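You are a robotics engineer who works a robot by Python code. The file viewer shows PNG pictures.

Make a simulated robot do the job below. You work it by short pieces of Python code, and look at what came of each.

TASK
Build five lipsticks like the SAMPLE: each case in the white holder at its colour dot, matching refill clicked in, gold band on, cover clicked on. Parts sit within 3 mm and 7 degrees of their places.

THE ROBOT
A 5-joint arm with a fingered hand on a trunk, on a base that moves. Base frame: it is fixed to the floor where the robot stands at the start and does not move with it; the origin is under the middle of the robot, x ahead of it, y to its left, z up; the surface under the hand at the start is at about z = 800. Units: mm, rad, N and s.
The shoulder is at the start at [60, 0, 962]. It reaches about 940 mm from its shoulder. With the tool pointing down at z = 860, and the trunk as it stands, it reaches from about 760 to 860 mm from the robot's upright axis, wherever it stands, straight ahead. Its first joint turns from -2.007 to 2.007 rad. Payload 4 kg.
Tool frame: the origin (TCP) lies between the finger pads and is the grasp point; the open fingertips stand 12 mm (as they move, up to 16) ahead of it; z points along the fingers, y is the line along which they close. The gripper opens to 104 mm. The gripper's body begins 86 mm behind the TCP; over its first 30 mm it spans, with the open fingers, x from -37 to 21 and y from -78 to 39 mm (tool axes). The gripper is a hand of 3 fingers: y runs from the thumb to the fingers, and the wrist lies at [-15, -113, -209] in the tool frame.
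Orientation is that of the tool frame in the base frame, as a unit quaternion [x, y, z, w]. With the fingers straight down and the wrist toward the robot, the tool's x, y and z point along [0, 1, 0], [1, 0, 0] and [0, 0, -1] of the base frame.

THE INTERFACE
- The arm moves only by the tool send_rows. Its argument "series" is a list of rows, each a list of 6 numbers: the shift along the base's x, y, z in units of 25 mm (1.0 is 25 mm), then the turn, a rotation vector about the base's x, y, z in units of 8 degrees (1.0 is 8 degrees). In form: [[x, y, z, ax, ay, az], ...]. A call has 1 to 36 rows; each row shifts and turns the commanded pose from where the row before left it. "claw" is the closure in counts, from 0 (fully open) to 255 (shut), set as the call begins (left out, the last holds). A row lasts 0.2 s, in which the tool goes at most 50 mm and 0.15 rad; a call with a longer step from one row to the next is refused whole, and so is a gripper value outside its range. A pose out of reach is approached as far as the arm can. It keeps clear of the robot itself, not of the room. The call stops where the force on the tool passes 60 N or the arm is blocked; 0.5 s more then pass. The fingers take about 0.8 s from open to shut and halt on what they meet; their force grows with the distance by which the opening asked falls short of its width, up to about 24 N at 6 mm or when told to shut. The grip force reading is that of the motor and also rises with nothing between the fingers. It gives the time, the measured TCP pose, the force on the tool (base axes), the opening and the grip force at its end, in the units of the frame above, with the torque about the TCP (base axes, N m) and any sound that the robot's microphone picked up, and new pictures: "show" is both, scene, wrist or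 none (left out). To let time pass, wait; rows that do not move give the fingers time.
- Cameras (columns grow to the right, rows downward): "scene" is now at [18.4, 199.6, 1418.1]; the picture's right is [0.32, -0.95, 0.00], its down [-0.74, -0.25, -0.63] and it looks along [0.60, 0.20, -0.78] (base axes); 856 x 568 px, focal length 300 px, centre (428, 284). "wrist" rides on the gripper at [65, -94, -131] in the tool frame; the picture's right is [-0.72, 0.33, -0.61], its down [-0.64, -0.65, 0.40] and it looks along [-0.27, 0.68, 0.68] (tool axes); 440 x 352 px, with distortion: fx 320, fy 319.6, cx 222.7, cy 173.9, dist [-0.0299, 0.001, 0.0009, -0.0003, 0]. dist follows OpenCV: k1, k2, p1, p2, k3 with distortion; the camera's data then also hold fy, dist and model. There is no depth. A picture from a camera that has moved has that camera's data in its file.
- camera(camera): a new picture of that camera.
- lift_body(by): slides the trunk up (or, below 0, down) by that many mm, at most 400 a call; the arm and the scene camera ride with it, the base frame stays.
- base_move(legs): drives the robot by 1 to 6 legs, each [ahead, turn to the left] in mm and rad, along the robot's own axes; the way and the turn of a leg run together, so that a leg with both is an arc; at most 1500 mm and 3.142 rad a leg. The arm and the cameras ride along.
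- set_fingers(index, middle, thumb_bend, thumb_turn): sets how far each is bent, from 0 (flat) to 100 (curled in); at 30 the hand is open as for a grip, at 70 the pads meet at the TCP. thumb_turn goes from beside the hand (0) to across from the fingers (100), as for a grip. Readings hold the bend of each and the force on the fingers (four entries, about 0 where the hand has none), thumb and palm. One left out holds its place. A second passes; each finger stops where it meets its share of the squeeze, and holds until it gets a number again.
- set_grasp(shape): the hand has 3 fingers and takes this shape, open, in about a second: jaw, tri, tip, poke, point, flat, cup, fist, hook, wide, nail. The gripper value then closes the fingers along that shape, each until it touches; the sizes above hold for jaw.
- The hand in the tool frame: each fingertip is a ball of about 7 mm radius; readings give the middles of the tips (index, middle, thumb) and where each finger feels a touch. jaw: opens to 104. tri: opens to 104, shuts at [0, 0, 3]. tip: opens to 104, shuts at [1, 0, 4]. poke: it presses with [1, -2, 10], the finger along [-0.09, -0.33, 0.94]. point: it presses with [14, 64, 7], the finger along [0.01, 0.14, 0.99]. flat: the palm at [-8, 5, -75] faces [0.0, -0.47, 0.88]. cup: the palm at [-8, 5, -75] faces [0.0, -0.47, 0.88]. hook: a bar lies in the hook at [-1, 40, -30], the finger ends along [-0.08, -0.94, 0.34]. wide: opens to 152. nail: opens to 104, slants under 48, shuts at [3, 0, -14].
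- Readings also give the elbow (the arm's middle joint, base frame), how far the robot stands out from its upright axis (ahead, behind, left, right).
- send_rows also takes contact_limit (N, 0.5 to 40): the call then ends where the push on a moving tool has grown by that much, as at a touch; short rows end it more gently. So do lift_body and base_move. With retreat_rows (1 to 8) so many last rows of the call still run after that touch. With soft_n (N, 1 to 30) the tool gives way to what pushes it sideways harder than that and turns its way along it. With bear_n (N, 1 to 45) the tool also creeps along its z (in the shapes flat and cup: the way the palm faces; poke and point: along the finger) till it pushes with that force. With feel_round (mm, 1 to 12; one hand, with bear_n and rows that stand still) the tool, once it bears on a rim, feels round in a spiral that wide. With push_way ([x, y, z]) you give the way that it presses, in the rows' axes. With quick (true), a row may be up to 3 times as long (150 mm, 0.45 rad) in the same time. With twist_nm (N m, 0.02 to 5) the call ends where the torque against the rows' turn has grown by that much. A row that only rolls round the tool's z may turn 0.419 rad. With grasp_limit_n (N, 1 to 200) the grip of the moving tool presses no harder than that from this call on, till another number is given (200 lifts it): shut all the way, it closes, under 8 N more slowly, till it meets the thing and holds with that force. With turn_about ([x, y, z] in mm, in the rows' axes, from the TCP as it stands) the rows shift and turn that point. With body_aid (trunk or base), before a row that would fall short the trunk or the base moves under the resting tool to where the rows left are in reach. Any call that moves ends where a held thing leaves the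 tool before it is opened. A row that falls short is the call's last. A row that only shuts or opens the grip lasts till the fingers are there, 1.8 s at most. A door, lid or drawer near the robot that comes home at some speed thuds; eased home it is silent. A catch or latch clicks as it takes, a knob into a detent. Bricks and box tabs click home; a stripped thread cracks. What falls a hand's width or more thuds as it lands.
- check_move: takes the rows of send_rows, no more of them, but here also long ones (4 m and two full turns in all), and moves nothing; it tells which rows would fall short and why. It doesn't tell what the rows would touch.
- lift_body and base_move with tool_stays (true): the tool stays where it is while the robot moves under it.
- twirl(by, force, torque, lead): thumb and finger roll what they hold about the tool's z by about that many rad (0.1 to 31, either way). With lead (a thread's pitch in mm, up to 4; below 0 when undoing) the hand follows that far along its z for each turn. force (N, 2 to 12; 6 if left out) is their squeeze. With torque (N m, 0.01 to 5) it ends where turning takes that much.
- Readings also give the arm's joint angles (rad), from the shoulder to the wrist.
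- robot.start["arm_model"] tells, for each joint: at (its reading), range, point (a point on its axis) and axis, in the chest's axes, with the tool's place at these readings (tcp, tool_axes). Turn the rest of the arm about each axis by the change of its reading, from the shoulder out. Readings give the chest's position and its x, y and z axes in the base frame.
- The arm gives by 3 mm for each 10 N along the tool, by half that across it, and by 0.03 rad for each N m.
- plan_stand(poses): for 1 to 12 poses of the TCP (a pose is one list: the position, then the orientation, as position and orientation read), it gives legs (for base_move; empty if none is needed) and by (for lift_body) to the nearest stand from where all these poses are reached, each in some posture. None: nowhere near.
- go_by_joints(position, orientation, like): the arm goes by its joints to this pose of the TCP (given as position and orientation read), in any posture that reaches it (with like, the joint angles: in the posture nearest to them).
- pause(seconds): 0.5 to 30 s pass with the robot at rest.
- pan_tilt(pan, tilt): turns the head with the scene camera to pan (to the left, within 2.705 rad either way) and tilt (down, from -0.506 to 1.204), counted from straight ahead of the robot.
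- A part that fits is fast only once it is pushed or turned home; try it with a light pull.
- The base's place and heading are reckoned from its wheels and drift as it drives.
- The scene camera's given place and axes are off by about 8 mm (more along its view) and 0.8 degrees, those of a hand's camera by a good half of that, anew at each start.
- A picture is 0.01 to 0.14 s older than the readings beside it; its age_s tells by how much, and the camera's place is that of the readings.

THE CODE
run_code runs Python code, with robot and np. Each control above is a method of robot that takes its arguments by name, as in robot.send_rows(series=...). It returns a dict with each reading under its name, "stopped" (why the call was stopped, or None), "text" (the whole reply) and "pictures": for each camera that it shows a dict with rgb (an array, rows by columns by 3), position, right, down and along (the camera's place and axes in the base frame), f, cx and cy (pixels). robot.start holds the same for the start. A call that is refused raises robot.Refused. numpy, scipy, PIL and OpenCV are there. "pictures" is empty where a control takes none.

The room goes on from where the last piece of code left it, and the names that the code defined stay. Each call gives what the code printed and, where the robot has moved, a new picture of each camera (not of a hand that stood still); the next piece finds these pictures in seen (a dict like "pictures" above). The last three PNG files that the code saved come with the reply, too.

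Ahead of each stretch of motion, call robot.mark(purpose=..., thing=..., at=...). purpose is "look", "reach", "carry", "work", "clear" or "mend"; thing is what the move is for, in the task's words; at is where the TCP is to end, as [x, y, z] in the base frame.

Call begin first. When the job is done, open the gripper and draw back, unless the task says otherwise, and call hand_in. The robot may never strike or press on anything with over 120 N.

Request:
begin()

```text
The code runs in /workdir/runs/start0.
clock: 0.0
position: [565.6, 364.0, 954.0]
orientation: [0.467, 0.884, 0.0, 0.0]
ft_force: [0.4, 0.0, 0.3]
moment: [-0.05, 0.01, -0.02]
gripper_width: 103.8
finger_force: 0.1
shape: jaw
bend: [30.0, 30.0, 30.0, 97.0]
finger forces: [0.0, 0.0, 0.0, 0.0, 0.0, 0.0]
fingertips: [[6.2, 58.2, 3.1], [-10.8, 59.0, 3.7], [0.6, -59.3, 2.0]]
joint angles: [-0.6, 0.401, 0.0, 1.552, 0.0, 0.545, 0.0]
elbow: [198.6, 93.7, 1257.5]
trunk travel left (down, up): [-475.0, 515.0]
robot x, y, heading: [3.1, -1.4, -0.001]
stands out: [640.0, 286.0, 414.0, 326.0]
chest position: [1.0, -0.0, 961.7]
chest axes: [[1.0, 0.0, 0.0], [0.0, 1.0, -0.0002], [0.0, 0.0002, 1.0]]
head pan, tilt: [0.326, 0.888]
at 0 s; pictures: scene, wrist
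```

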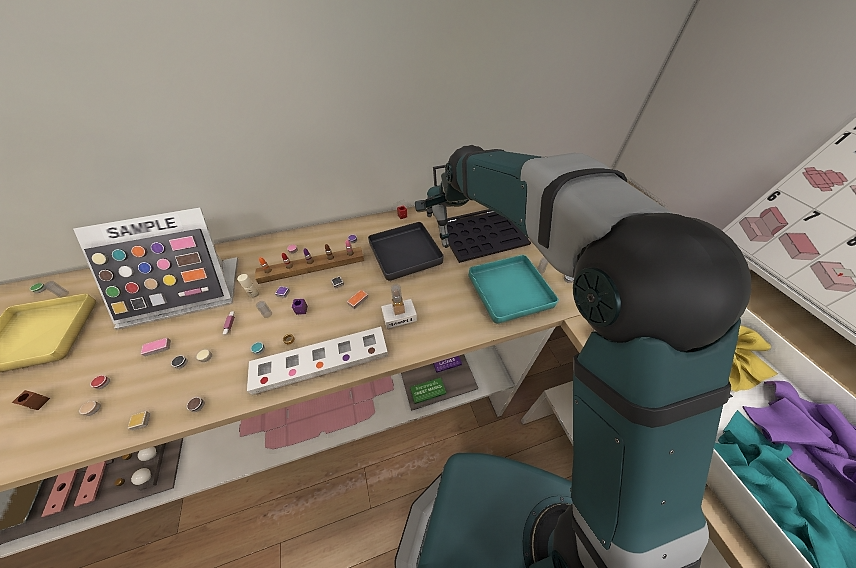

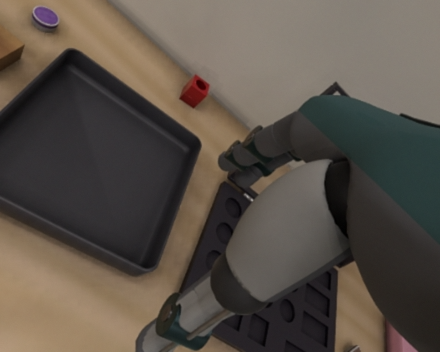

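```python
import numpy as np, cv2, json
from PIL import Image
s=robot.start
print(s.keys())
for k,v in s.items():
    if k not in('pictures','text'): print(k,v)
for c,p in s['pictures'].items():
    print(c,{k:v for k,v in p.items() if k!='rgb'})
im=s['pictures']['scene']['rgb']
def crop(im,x0,y0,x1,y1,k,name):
    c=cv2.resize(np.ascontiguousarray(im[y0:y1,x0:x1]),None,fx=k,fy=k,interpolation=cv2.INTER_CUBIC)
    Image.fromarray(c).save(name)
crop(im,200,190,460,410,5,'a.png')
crop(im,0,200,260,450,5,'b.png')
crop(im,400,160,640,350,5,'c.png')
```

```text
dict_keys(['stopped', 'text', 'clock', 'position', 'orientation', 'ft_force', 'moment', 'gripper_width', 'finger_force', 'shape', 'bend', 'finger forces', 'fingertips', 'joint angles', 'elbow', 'trunk travel left (down, up)', 'robot x, y, heading', 'stands out', 'chest position', 'chest axes', 'head pan, tilt', 'pictures', 'arm_model'])
stopped None
clock 0.0
position [565.6, 364.0, 954.0]
orientation [0.467, 0.884, 0.0, 0.0]
ft_force [0.4, 0.0, 0.3]
moment [-0.05, 0.01, -0.02]
gripper_width 103.8
finger_force 0.1
shape jaw
bend [30.0, 30.0, 30.0, 97.0]
finger forces [0.0, 0.0, 0.0, 0.0, 0.0, 0.0]
fingertips [[6.2, 58.2, 3.1], [-10.8, 59.0, 3.7], [0.6, -59.3, 2.0]]
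joint angles [-0.6, 0.401, 0.0, 1.552, 0.0, 0.545, 0.0]
elbow [198.6, 93.7, 1257.5]
trunk travel left (down, up) [-475.0, 515.0]
robot x, y, heading [3.1, -1.4, -0.001]
stands out [640.0, 286.0, 414.0, 326.0]
chest position [1.0, -0.0, 961.7]
chest axes [[1.0, 0.0, 0.0], [0.0, 1.0, -0.0002], [0.0, 0.0002, 1.0]]
head pan, tilt [0.326, 0.888]
arm_model {'at': [-0.60057, 0.40073, 0.0, 1.55073, 0.0, 0.54437, 0.00052], 'range': [[-1.95477, 1.95477], [-0.31416, 2.70526], [0.0, 0.0], [0.03491, 2.56563], [0.0, 0.0], [-2.00713, 2.00713], [-3.00197, 3.00197]], 'point': [[60.0, -0.1, -99.9], [60.0, -0.2, 0.1], [92.7, 22.3, 93.8], [197.6, 94.0, 298.0], [295.9, 161.4, 290.6], [480.7, 287.9, 201.0], [515.4, 311.8, 145.1]], 'axis': [[0.0, 0.0002, -1.0], [-0.5651, 0.825, 0.0001], [0.0, 0.0, 0.0], [-0.5651, 0.825, 0.0001], [0.0, 0.0, 0.0], [-0.5651, 0.825, 0.0001], [0.4965, 0.3402, -0.7986]], 'slides': [False, False, False, False, False, False, False], 'tcp': [565.7, 364.6, -8.2], 'tool_axes': [[-0.5648, 0.8252, 0.0004], [0.8252, 0.5648, 0.0001], [-0.0001, 0.0004, -1.0]]}
scene {'position': array([  18.4,  199.6, 1418.1]), 'right': array([ 3.201e-01, -9.474e-01,  2.000e-04]), 'down': array([-0.7354, -0.2485, -0.6304]), 'along': array([ 0.5973,  0.2017, -0.7762]), 'f': 300.0, 'cx': 428.0, 'cy': 284.0, 'age_s': 0.103}
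wrist {'position': array([ 450.9,  366.5, 1084.4]), 'right': array([ 0.6756, -0.4095,  0.6131]), 'down': array([-0.1756, -0.8971, -0.4055]), 'along': array([ 0.716 ,  0.1663, -0.678 ]), 'f': 320.0, 'cx': 222.7, 'cy': 173.9, 'fy': 319.6, 'dist': array([-0.0299,  0.001 ,  0.0009, -0.0003,  0.    ]), 'model': 'radial', 'age_s': 0.096}
at 0 s; pictures: a.png, b.png, c.png
```

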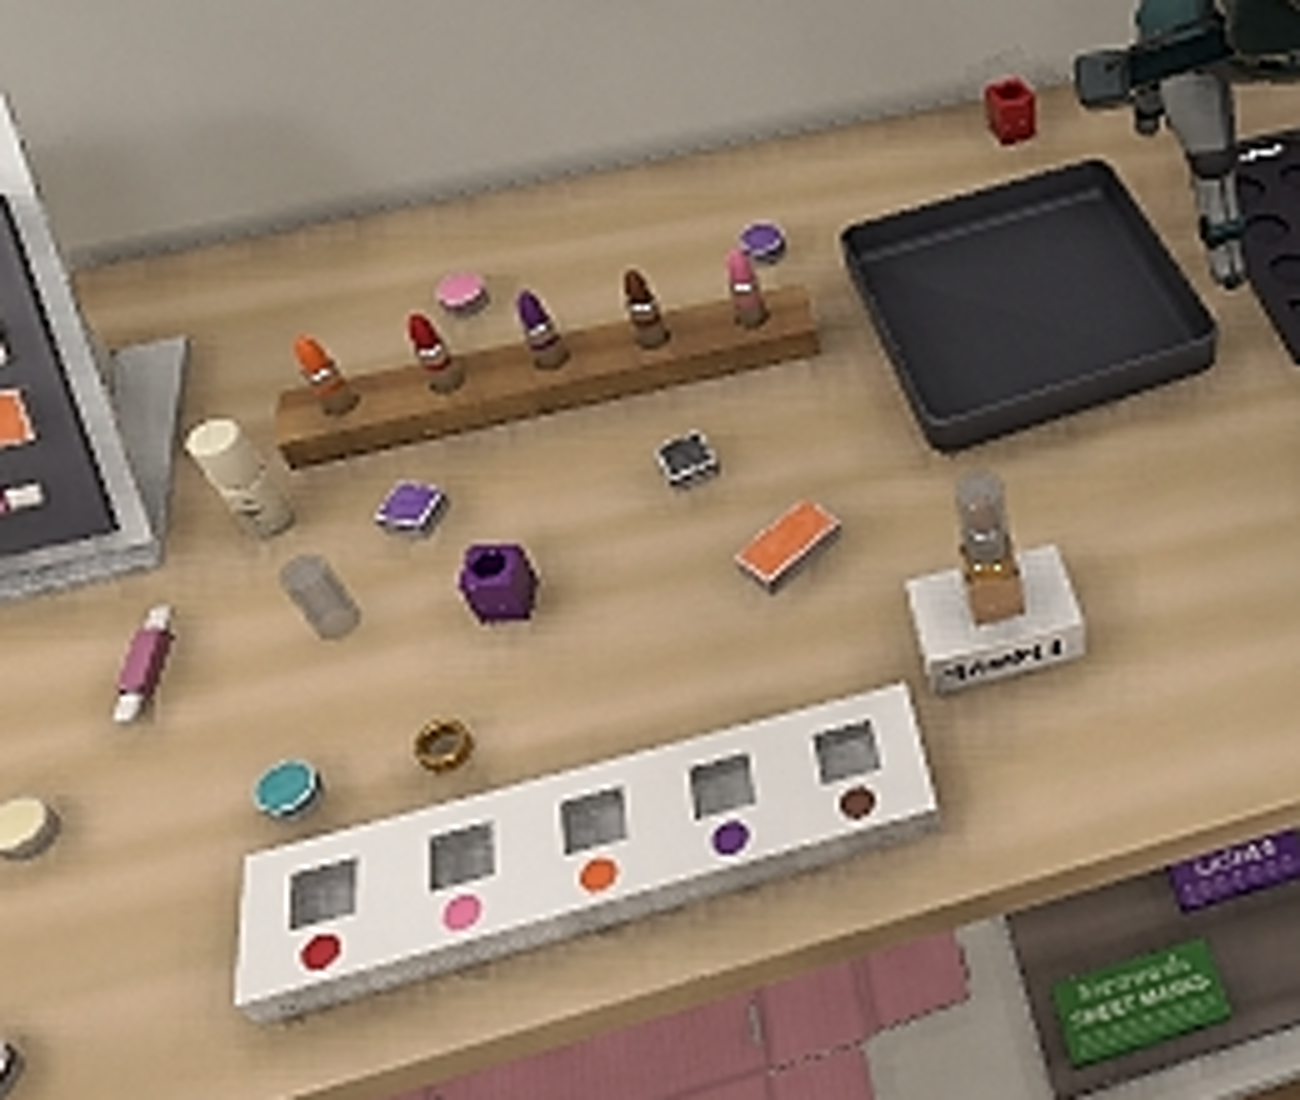

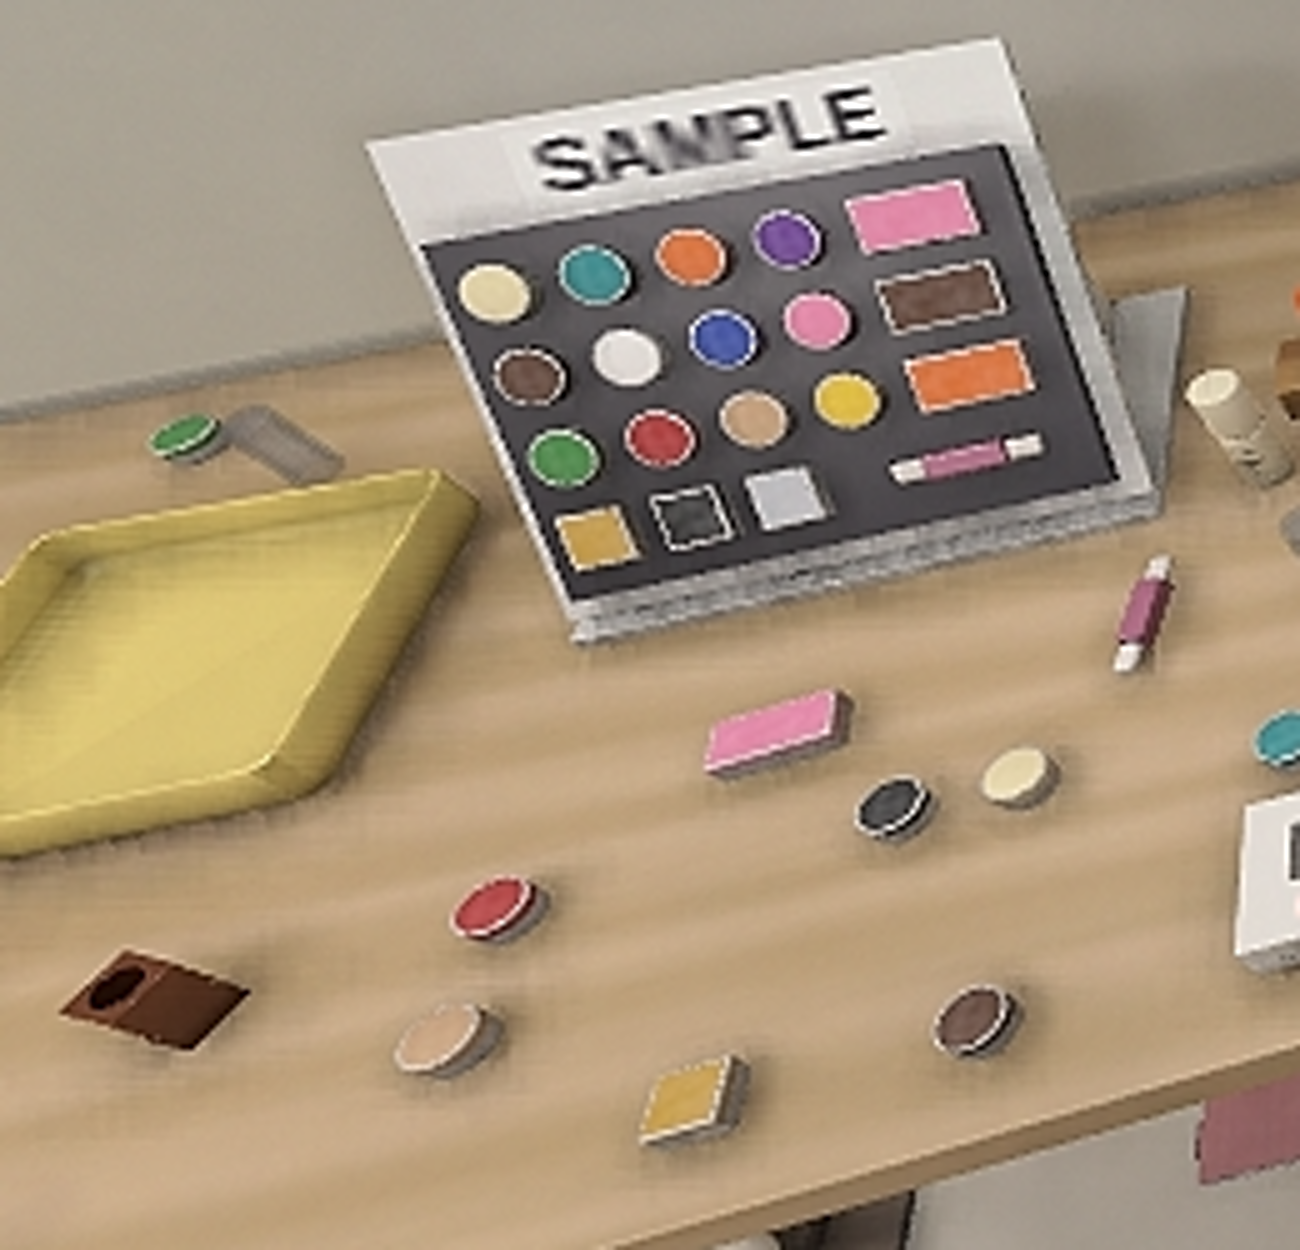

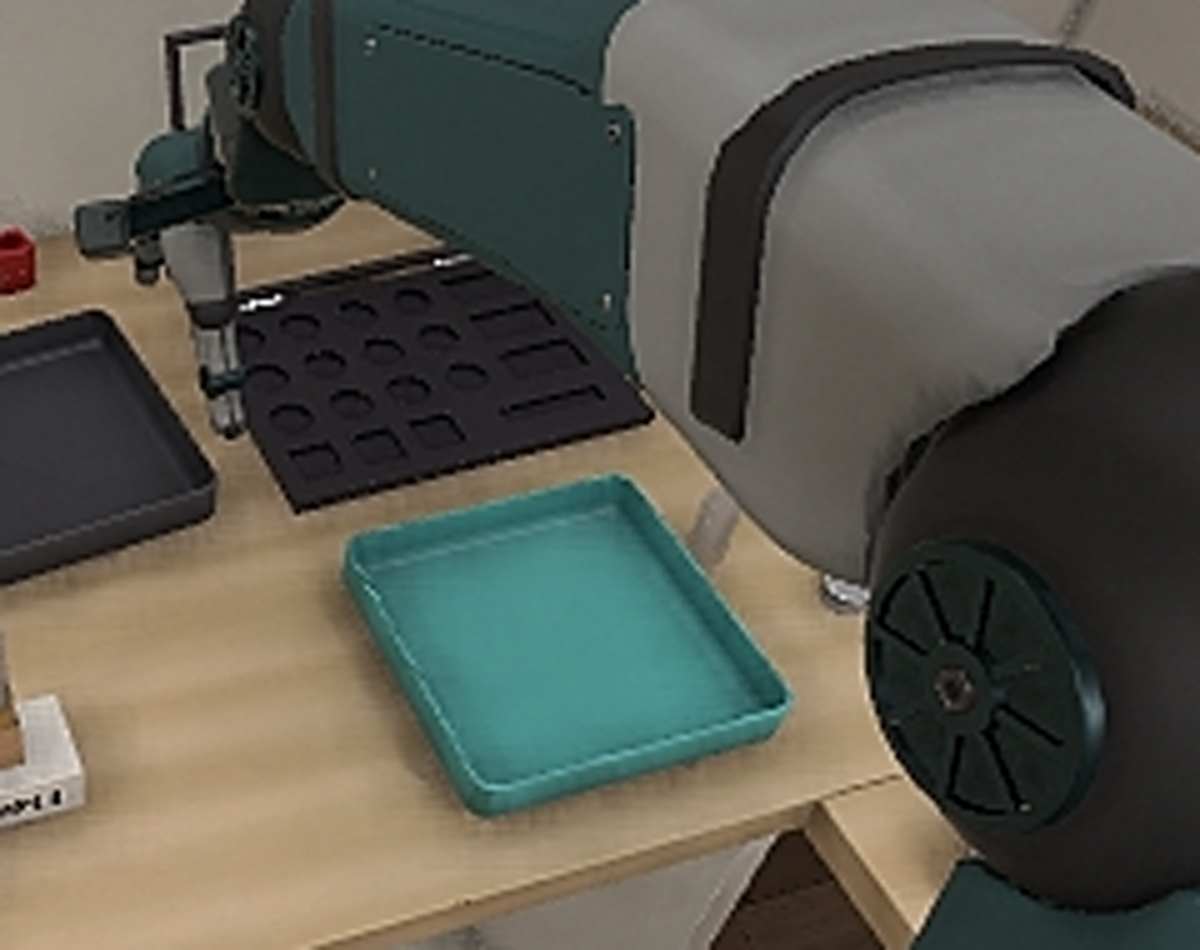

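```python
import pickle
PICS={}
PICS['s0']=s['pictures']['scene']; PICS['w0']=s['pictures']['wrist']
def ray(p,u,v):
    if 'dist' in p and p.get('dist') is not None:
        K=np.array([[p['f'],0,p['cx']],[0,p.get('fy',p['f']),p['cy']],[0,0,1.]])
        x,y=cv2.undistortPoints(np.array([[[u,v]]],float),K,np.array(p['dist'],float))[0,0]
    else:
        x=(u-p['cx'])/p['f']; y=(v-p['cy'])/p['f']
    d=np.array(p['along'])+x*np.array(p['right'])+y*np.array(p['down'])
    return d/np.linalg.norm(d)
def hit(p,u,v,z=800):
    d=ray(p,u,v); o=np.array(p['position']); return o+d*(z-o[2])/d[2]
for n,(u,v,z) in dict(h1=(264.5,368.5,820),h5=(369,340.5,820),redcase=(402,217,800),purple=(300,310,800),brown=(36,401,800),ring=(288.5,339,803),cov=(266,314,800),r1=(268,270,820),r5=(350,253,820),e1=(260,409,800),e2=(560,320,800),w1=(220,243,800),w2=(410,208,800)).items():
    print(n,hit(PICS['s0'],u,v,z).round(0))
robot.mark(purpose='look',thing='parts on the table',at=s['position'])
r=robot.pan_tilt(pan=1.25,tilt=0.85)
PICS['s1']=r['pictures']['scene']
print(r['text'])
```

```text
h1 [154. 606. 820.]
h5 [283. 428. 820.]
redcase [732. 530. 800.]
purple [314. 634. 800.]
brown [ -47. 1011.  800.]
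ring [235. 611. 803.]
cov [277. 707. 800.]
r1 [387. 775. 820.]
r5 [515. 598. 820.]
e1 [ 85. 574. 800.]
e2 [490.  22. 800.]
w1 [445. 999. 800.]
w2 [785. 522. 800.]
clock: 1.6
position: [565.6, 364.0, 954.0]
orientation: [0.467, 0.884, 0.0, 0.0]
ft_force: [-0.8, 0.1, -0.8]
moment: [0.04, -0.02, 0.01]
gripper_width: 103.8
finger_force: 0.0
shape: jaw
bend: [30.0, 30.0, 30.0, 97.0]
finger forces: [0.0, 0.0, 0.0, 0.0, 0.1, 0.0]
fingertips: [[6.2, 58.2, 3.1], [-10.8, 59.0, 3.7], [0.6, -59.3, 2.0]]
joint angles: [-0.6, 0.401, 0.0, 1.552, 0.0, 0.545, 0.0]
elbow: [198.6, 93.7, 1257.5]
trunk travel left (down, up): [-475.0, 515.0]
robot x, y, heading: [3.1, -1.4, -0.001]
stands out: [640.0, 286.0, 414.0, 326.0]
chest position: [1.0, -0.0, 961.7]
chest axes: [[1.0, 0.0, 0.0], [0.0, 1.0, -0.0002], [0.0, 0.0002, 1.0]]
head pan, tilt: [1.248, 0.852]
at 2 s; pictures: scene, wrist
```

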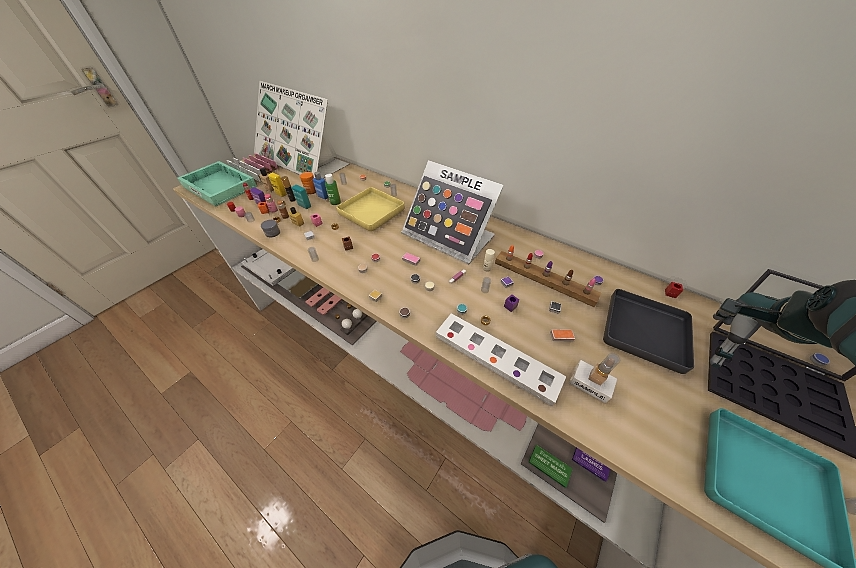

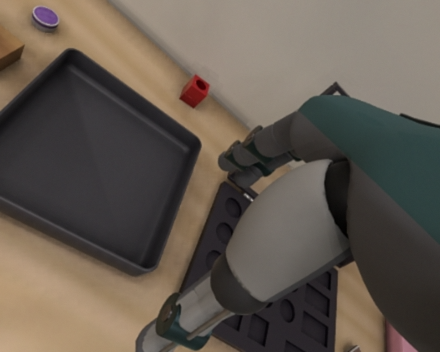

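```python
crop(PICS['s1']['rgb'],170,130,430,330,6,'a.png')
r=robot.pan_tilt(pan=-0.6,tilt=0.85)
PICS['s2']=r['pictures']['scene']
```

```text
at 4 s; pictures: scene, wrist, a.png
```

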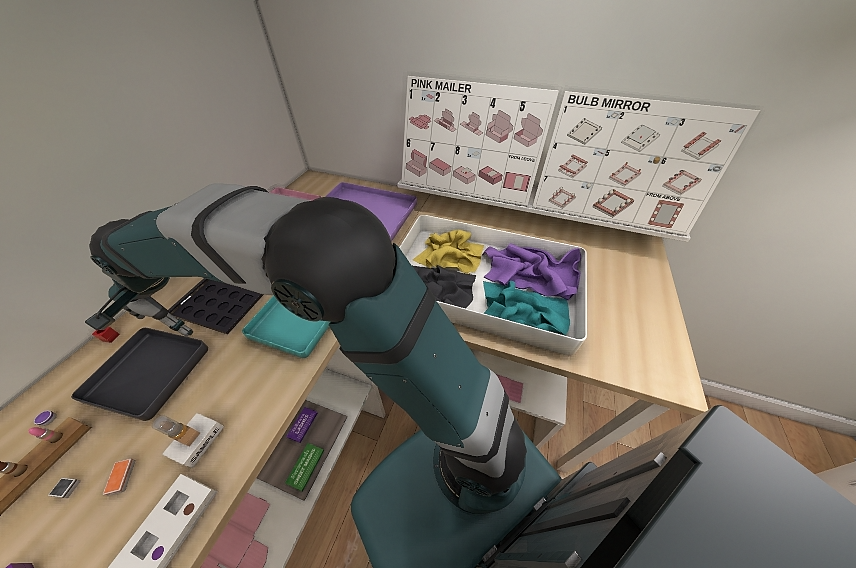

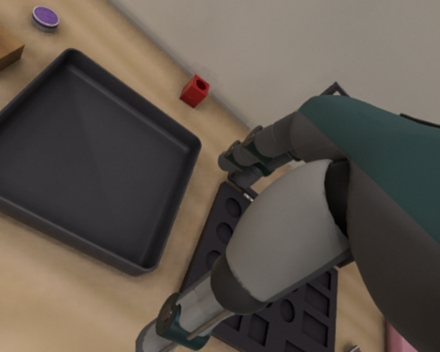

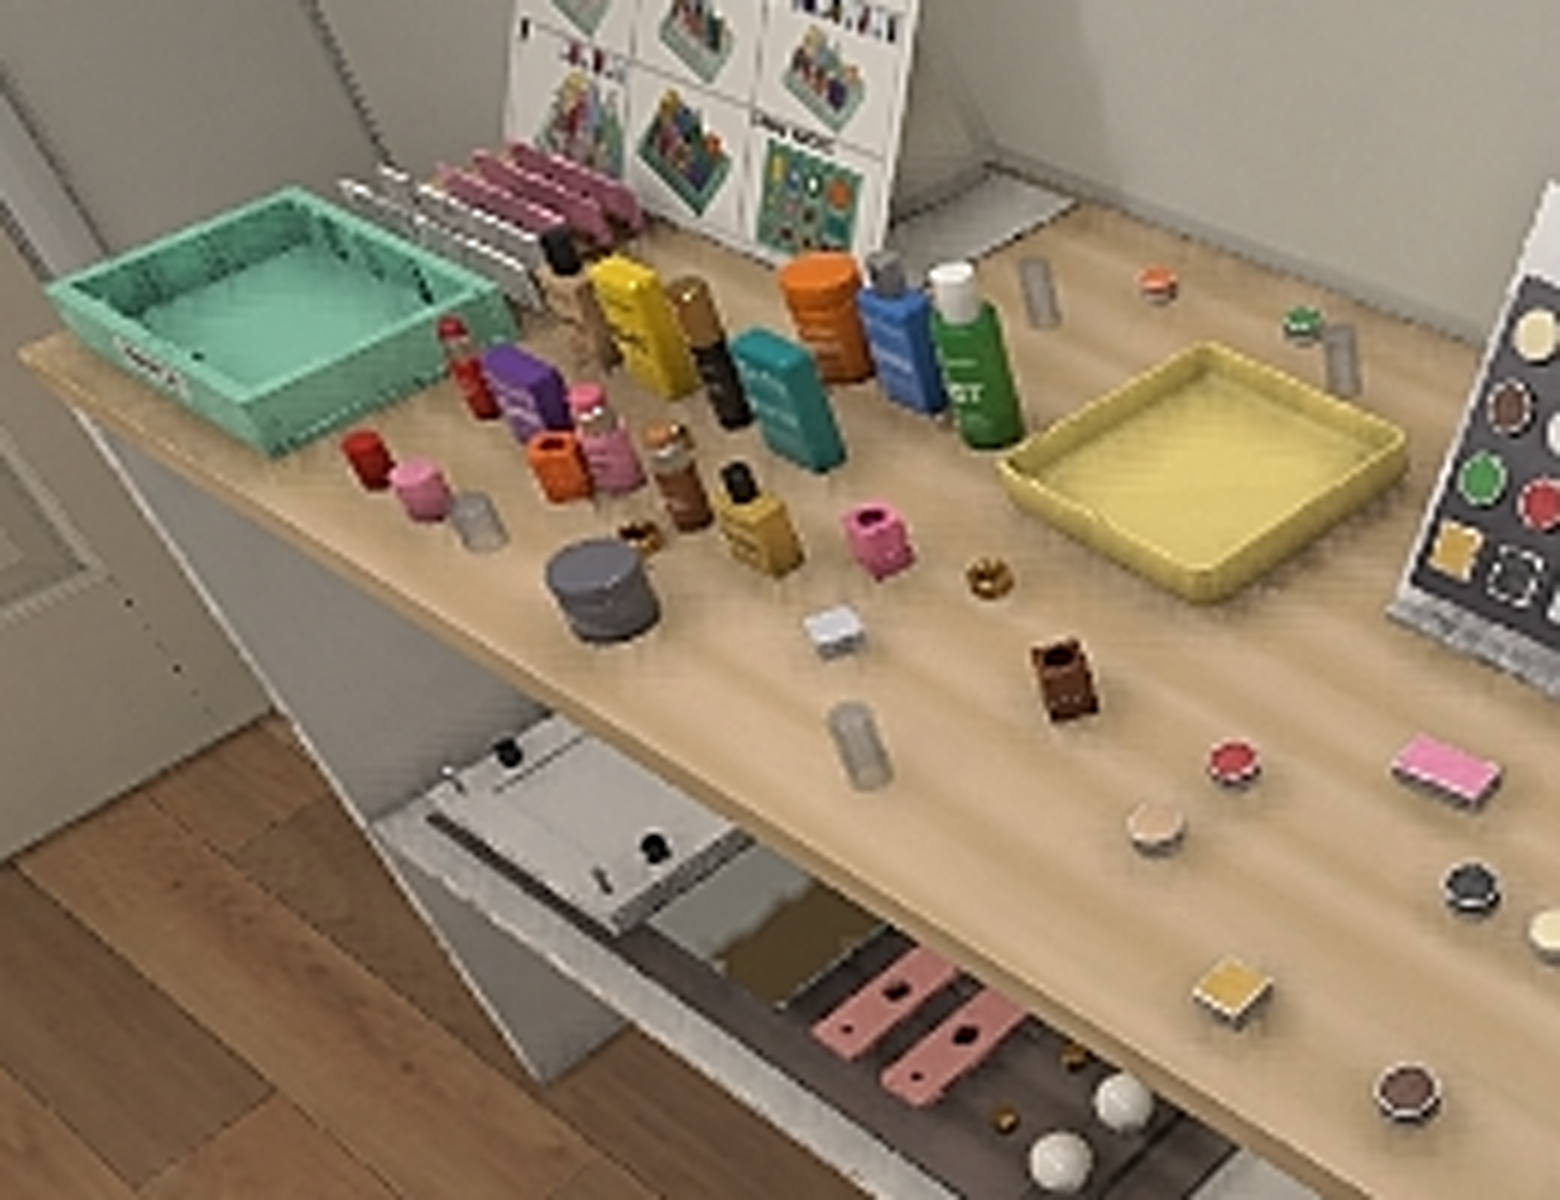

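```python
import time
for k in ['s0','s1','s2']:
    print(k,{a:b for a,b in PICS[k].items() if a!='rgb'})
crop(PICS['s2']['rgb'],60,150,440,400,4,'a.png')
crop(PICS['s1']['rgb'],580,250,856,568,4,'b.png')
crop(PICS['w0']['rgb'],0,0,440,352,3,'c.png')
print([m for m in dir(robot) if not m.startswith('_')])
```

```text
s0 {'position': array([  18.4,  199.6, 1418.1]), 'right': array([ 3.201e-01, -9.474e-01,  2.000e-04]), 'down': array([-0.7354, -0.2485, -0.6304]), 'along': array([ 0.5973,  0.2017, -0.7762]), 'f': 300.0, 'cx': 428.0, 'cy': 284.0, 'age_s': 0.103}
s1 {'position': array([ -33. ,  253.7, 1421.3]), 'right': array([ 0.9483, -0.3175,  0.    ]), 'down': array([-0.2388, -0.7132, -0.659 ]), 'along': array([ 0.2093,  0.6249, -0.7521]), 'f': 300.0, 'cx': 428.0, 'cy': 284.0, 'age_s': 0.091}
s2 {'position': array([  10.2,  125.1, 1421.3]), 'right': array([-5.645e-01, -8.254e-01,  2.000e-04]), 'down': array([-0.6207,  0.4243, -0.6593]), 'along': array([ 0.5442, -0.3723, -0.7519]), 'f': 300.0, 'cx': 428.0, 'cy': 284.0, 'age_s': 0.088}
['Refused', 'start']
at 4 s; pictures: a.png, b.png, c.png
```

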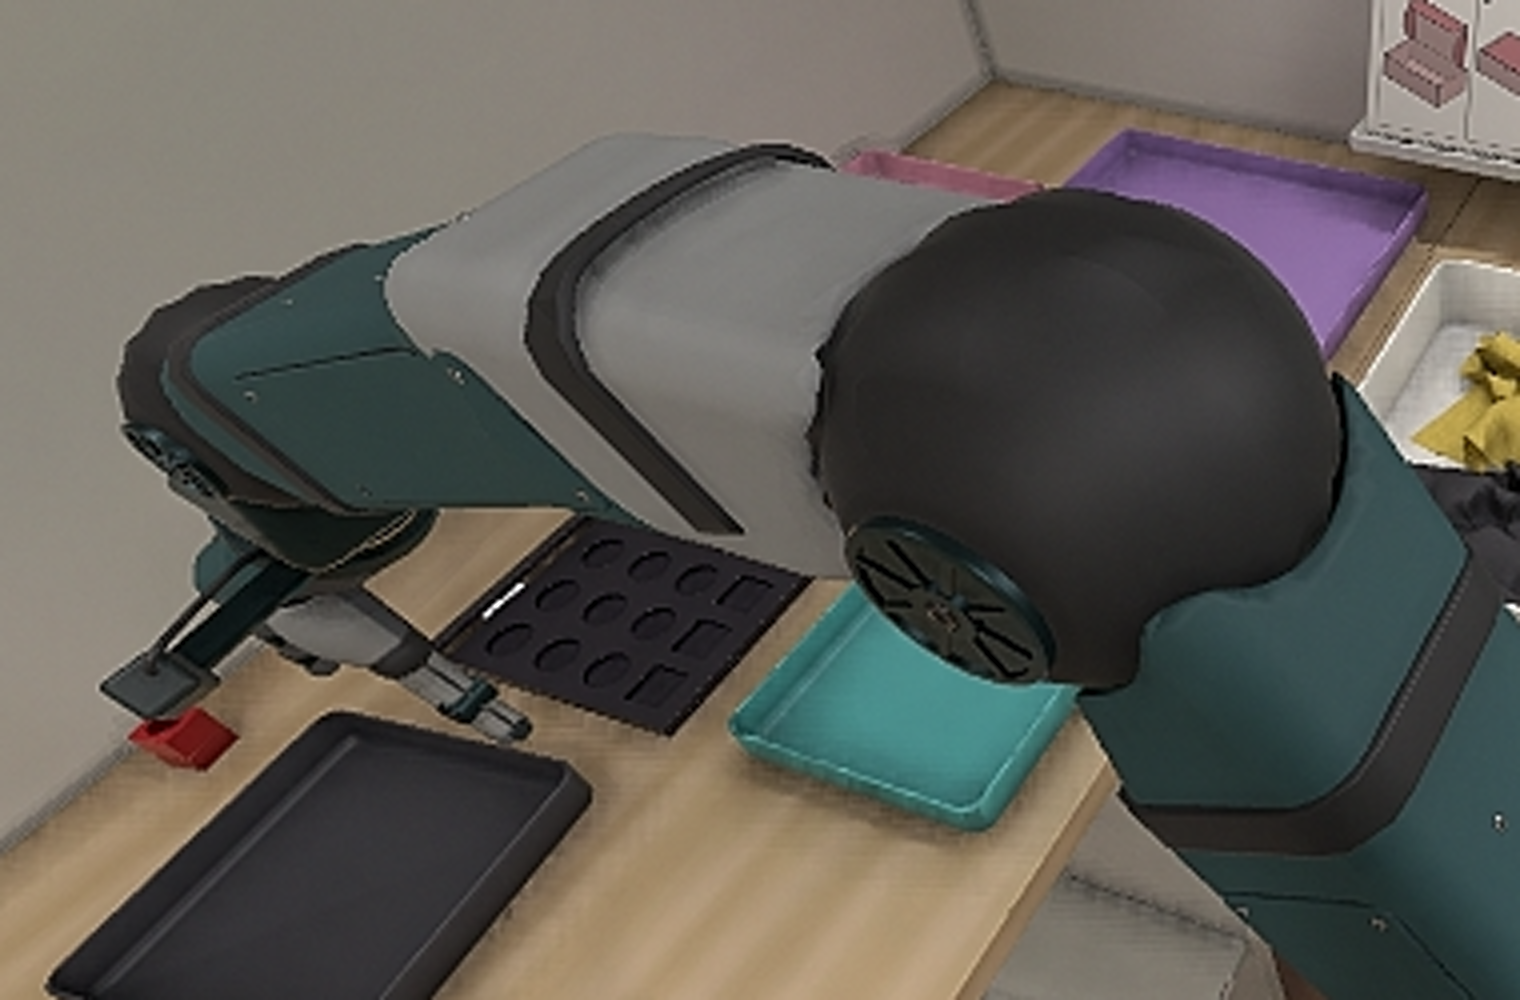

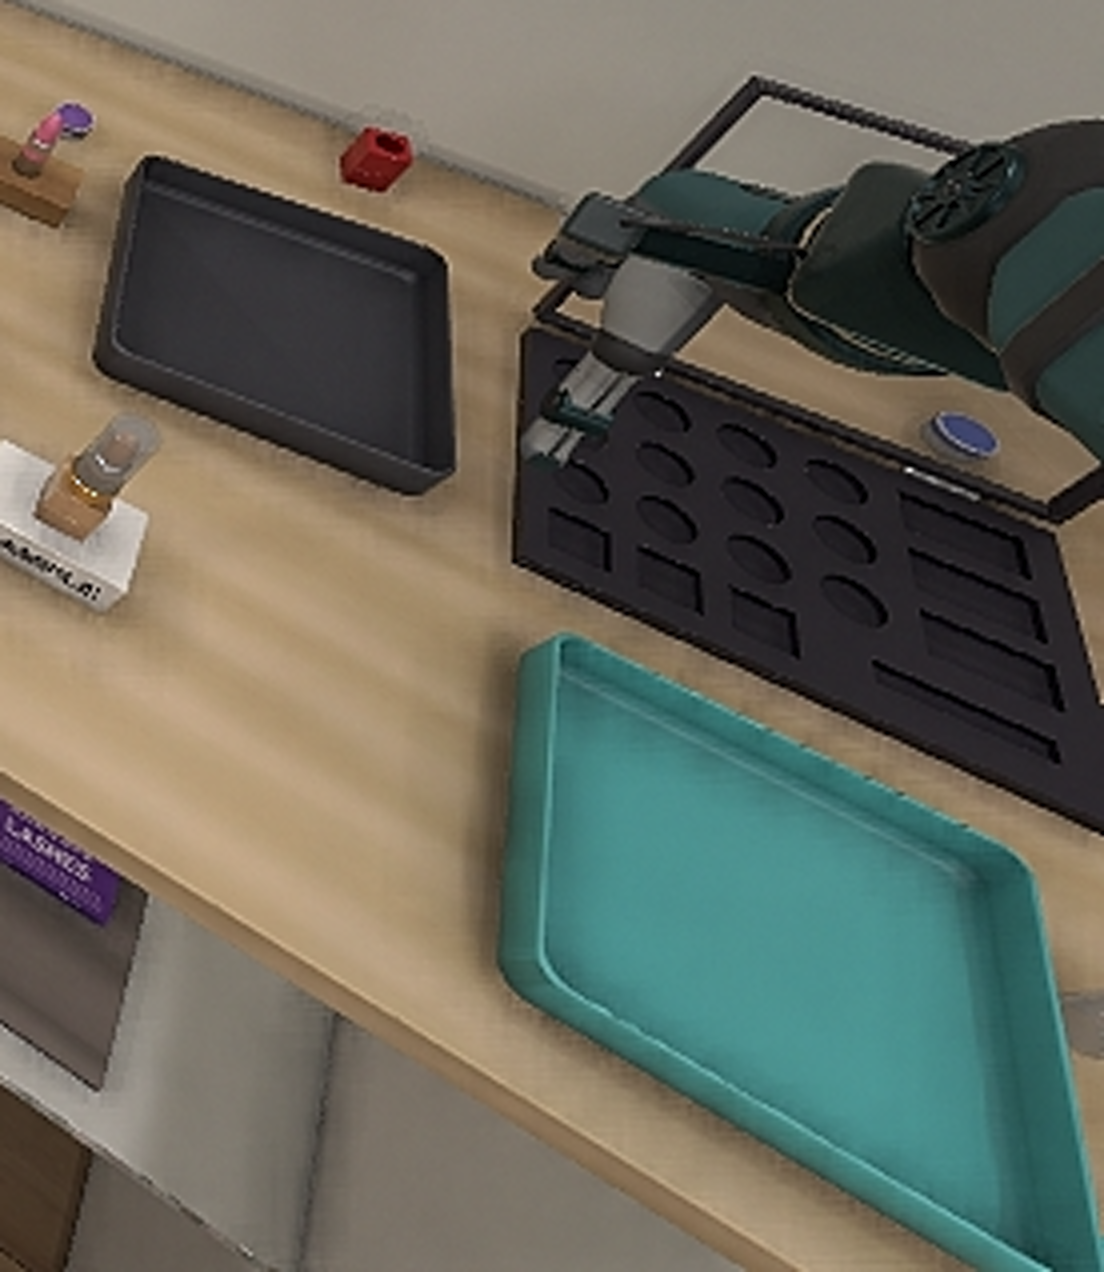

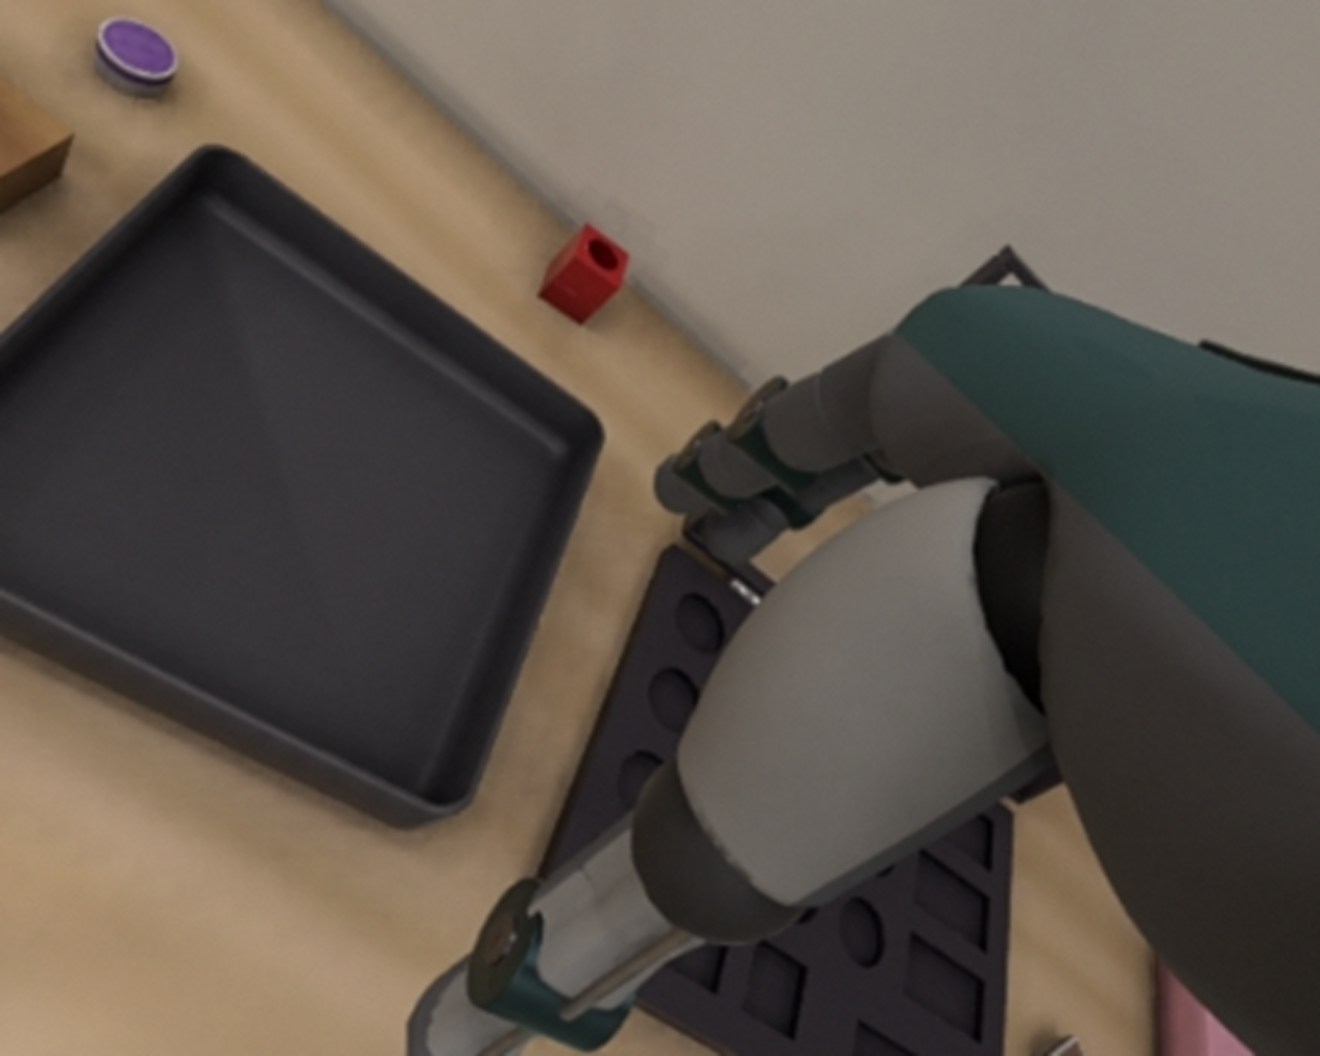

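```python
from scipy.spatial.transform import Rotation as Ro
AM=s['arm_model']
def fk_chest(q):
    p=np.array(AM['tcp'],float); R=np.array(AM['tool_axes'],float).T
    for j in [6,5,3,1,0]:
        a=np.array(AM['axis'][j],float); a/=np.linalg.norm(a); o=np.array(AM['point'][j],float)
        M=Ro.from_rotvec(a*(q[j]-AM['at'][j])).as_matrix()
        p=M@(p-o)+o; R=M@R
    return p,R
print(fk_chest([0,0.40073,0,1.55073,0,0.54437,0]))
def Rdown(az):
    y=np.array([np.cos(az),np.sin(az),0]); z=np.array([0,0,-1.]); x=np.cross(y,z)
    return np.stack([x,y,z],1)
cur=np.array(s['position']); 
def chk(r_,z,az=0.6):
    tgt=np.array([60+r_*np.cos(az)-15*np.sin(az),r_*np.sin(az)+15*np.cos(az),z])
    d=(tgt-cur)/25
    rep=robot.check_move(series=[[*d,0,0,np.degrees(az-0.6)/8]])
    return rep
for r_ in [300,400,500,600,700,780,820]:
    rep=chk(r_,815)
    print(r_,rep['text'])
print(rep.keys())
```

```text
(array([683.31012682,  14.98336041,  -8.27465033]), array([[-5.18591989e-05,  9.99977043e-01,  3.04730394e-05],
       [ 9.99977111e-01,  5.19007734e-05,  1.08602458e-04],
       [ 1.22038383e-04, -1.29220226e-05, -1.00000008e+00]]))
300 would fall short: row 1 (row 1: joint 3 at its end (1 is at the shoulder); short by 75.0 mm and 0.0 rad; the last pose is in reach with the trunk moved by 300.0 mm; with body_aid the robot looks for a place from which the rows are in reach)
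fingertips at the last pose, as now bent (base frame): [[344.0, 220.0, 812.0], [354.0, 207.0, 811.0], [251.0, 149.0, 813.0]]
400 every row is in reach
fingertips at the last pose, as now bent (base frame): [[426.0, 277.0, 812.0], [437.0, 263.0, 811.0], [333.0, 206.0, 813.0]]
500 every row is in reach
fingertips at the last pose, as now bent (base frame): [[509.0, 333.0, 812.0], [519.0, 320.0, 811.0], [416.0, 262.0, 813.0]]
600 every row is in reach
fingertips at the last pose, as now bent (base frame): [[591.0, 390.0, 812.0], [602.0, 376.0, 811.0], [498.0, 319.0, 813.0]]
700 every row is in reach
fingertips at the last pose, as now bent (base frame): [[674.0, 446.0, 812.0], [684.0, 433.0, 811.0], [581.0, 375.0, 813.0]]
780 every row is in reach
fingertips at the last pose, as now bent (base frame): [[740.0, 491.0, 812.0], [750.0, 478.0, 811.0], [647.0, 420.0, 813.0]]
820 would fall short: row 1 (row 1: the arm is stretched; short by 16.0 mm and 0.0 rad; no clear posture reaches the last pose from here; it does with the tool turned by [0.297, -0.436, 0.0] rad about the base axes; with body_aid the robot looks for a place from which the rows are in reach)
fingertips at the last pose, as now bent (base frame): [[773.0, 514.0, 812.0], [783.0, 500.0, 811.0], [680.0, 443.0, 813.0]]
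dict_keys(['stopped', 'text', 'would fall short', 'fingertips at the last pose, as now bent (base frame)', 'pictures'])
at 4 s; pictures: scene, wrist
```

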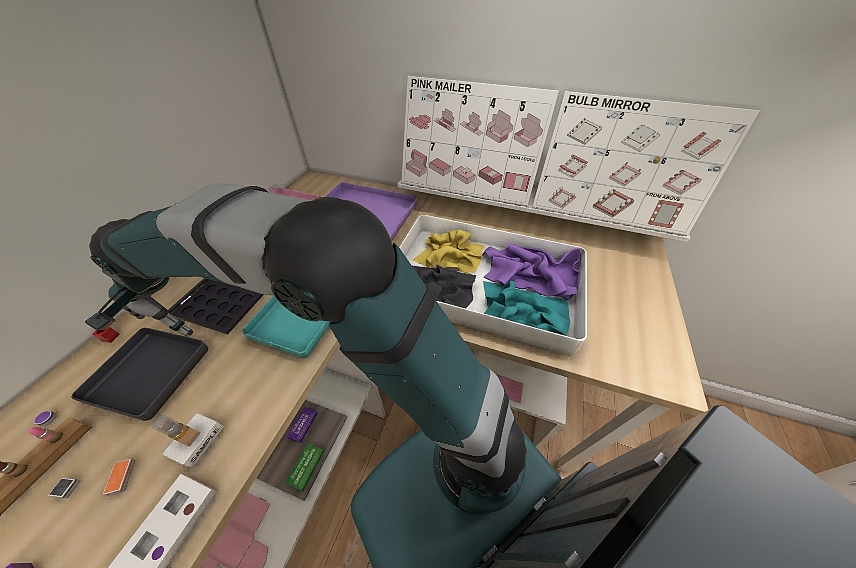

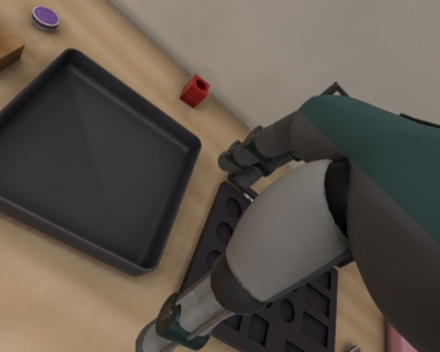

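```python
robot.mark(purpose='look',thing='floor along the table',at=s['position'])
r=robot.pan_tilt(pan=2.3,tilt=1.1); PICS['s3']=r['pictures']['scene']
Image.fromarray(PICS['s3']['rgb']).save('a.png')
r=robot.pan_tilt(pan=0.9,tilt=1.2); PICS['s4']=r['pictures']['scene']
def proj(p,P):
    P=np.asarray(P,float); d=P-np.array(p['position'])
    z=d@np.array(p['along']); x=d@np.array(p['right'])/z; y=d@np.array(p['down'])/z
    if p.get('dist') is not None:
        k1,k2,p1,p2,k3=p['dist']; r2=x*x+y*y; g=1+k1*r2+k2*r2*r2+k3*r2**3
        x,y=x*g+2*p1*x*y+p2*(r2+2*x*x), y*g+p1*(r2+2*y*y)+2*p2*x*y
    return np.stack([p['f']*x+p['cx'],p.get('fy',p['f'])*y+p['cy']],-1)
TH=np.radians(36.3)
def T2B(u,v,z=800): 
    return np.stack([u*np.cos(TH)-v*np.sin(TH),u*np.sin(TH)+v*np.cos(TH),np.zeros_like(u*1.0)+z],-1)
def B2T(P):
    P=np.asarray(P,float); return np.stack([P[...,0]*np.cos(TH)+P[...,1]*np.sin(TH),-P[...,0]*np.sin(TH)+P[...,1]*np.cos(TH),P[...,2]],-1)
def top(p,u0,u1,v0,v1,z=800,k=1.0,grid=100,img=None):
    vs=np.arange(v1,v0,-1/k); us=np.arange(u1,u0,-1/k)
    V,U=np.meshgrid(vs,us); P=T2B(U,V,z); px=proj(p,P).astype(np.float32)
    zz=(P-np.array(p['position']))@np.array(p['along']); px[zz<10]=-10
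    o=cv2.remap(np.ascontiguousarray(p['rgb'] if img is None else img),px[...,0],px[...,1],cv2.INTER_CUBIC)
    if grid:
        for v in range(int(np.ceil(v0/grid))*grid,int(v1),grid):
            x=int((v1-v)*k); cv2.line(o,(x,0),(x,12),(0,0,255),1); cv2.putText(o,str(v),(x+2,22),0,0.4,(0,0,255),1)
        for u in range(int(np.ceil(u0/grid))*grid,int(u1),grid):
            y=int((u1-u)*k); cv2.line(o,(0,y),(12,y),(0,0,255),1); cv2.putText(o,str(u),(14,y+4),0,0.4,(0,0,255),1)
    return o
Image.fromarray(top(PICS['s1'],300,1100,-400,2000,k=0.7)).save('b.png')
Image.fromarray(top(PICS['s4'],-600,1000,-800,1200,z=250,k=0.6)).save('c.png')
```

```text
at 9 s; pictures: scene, wrist, a.png, b.png, c.png
```

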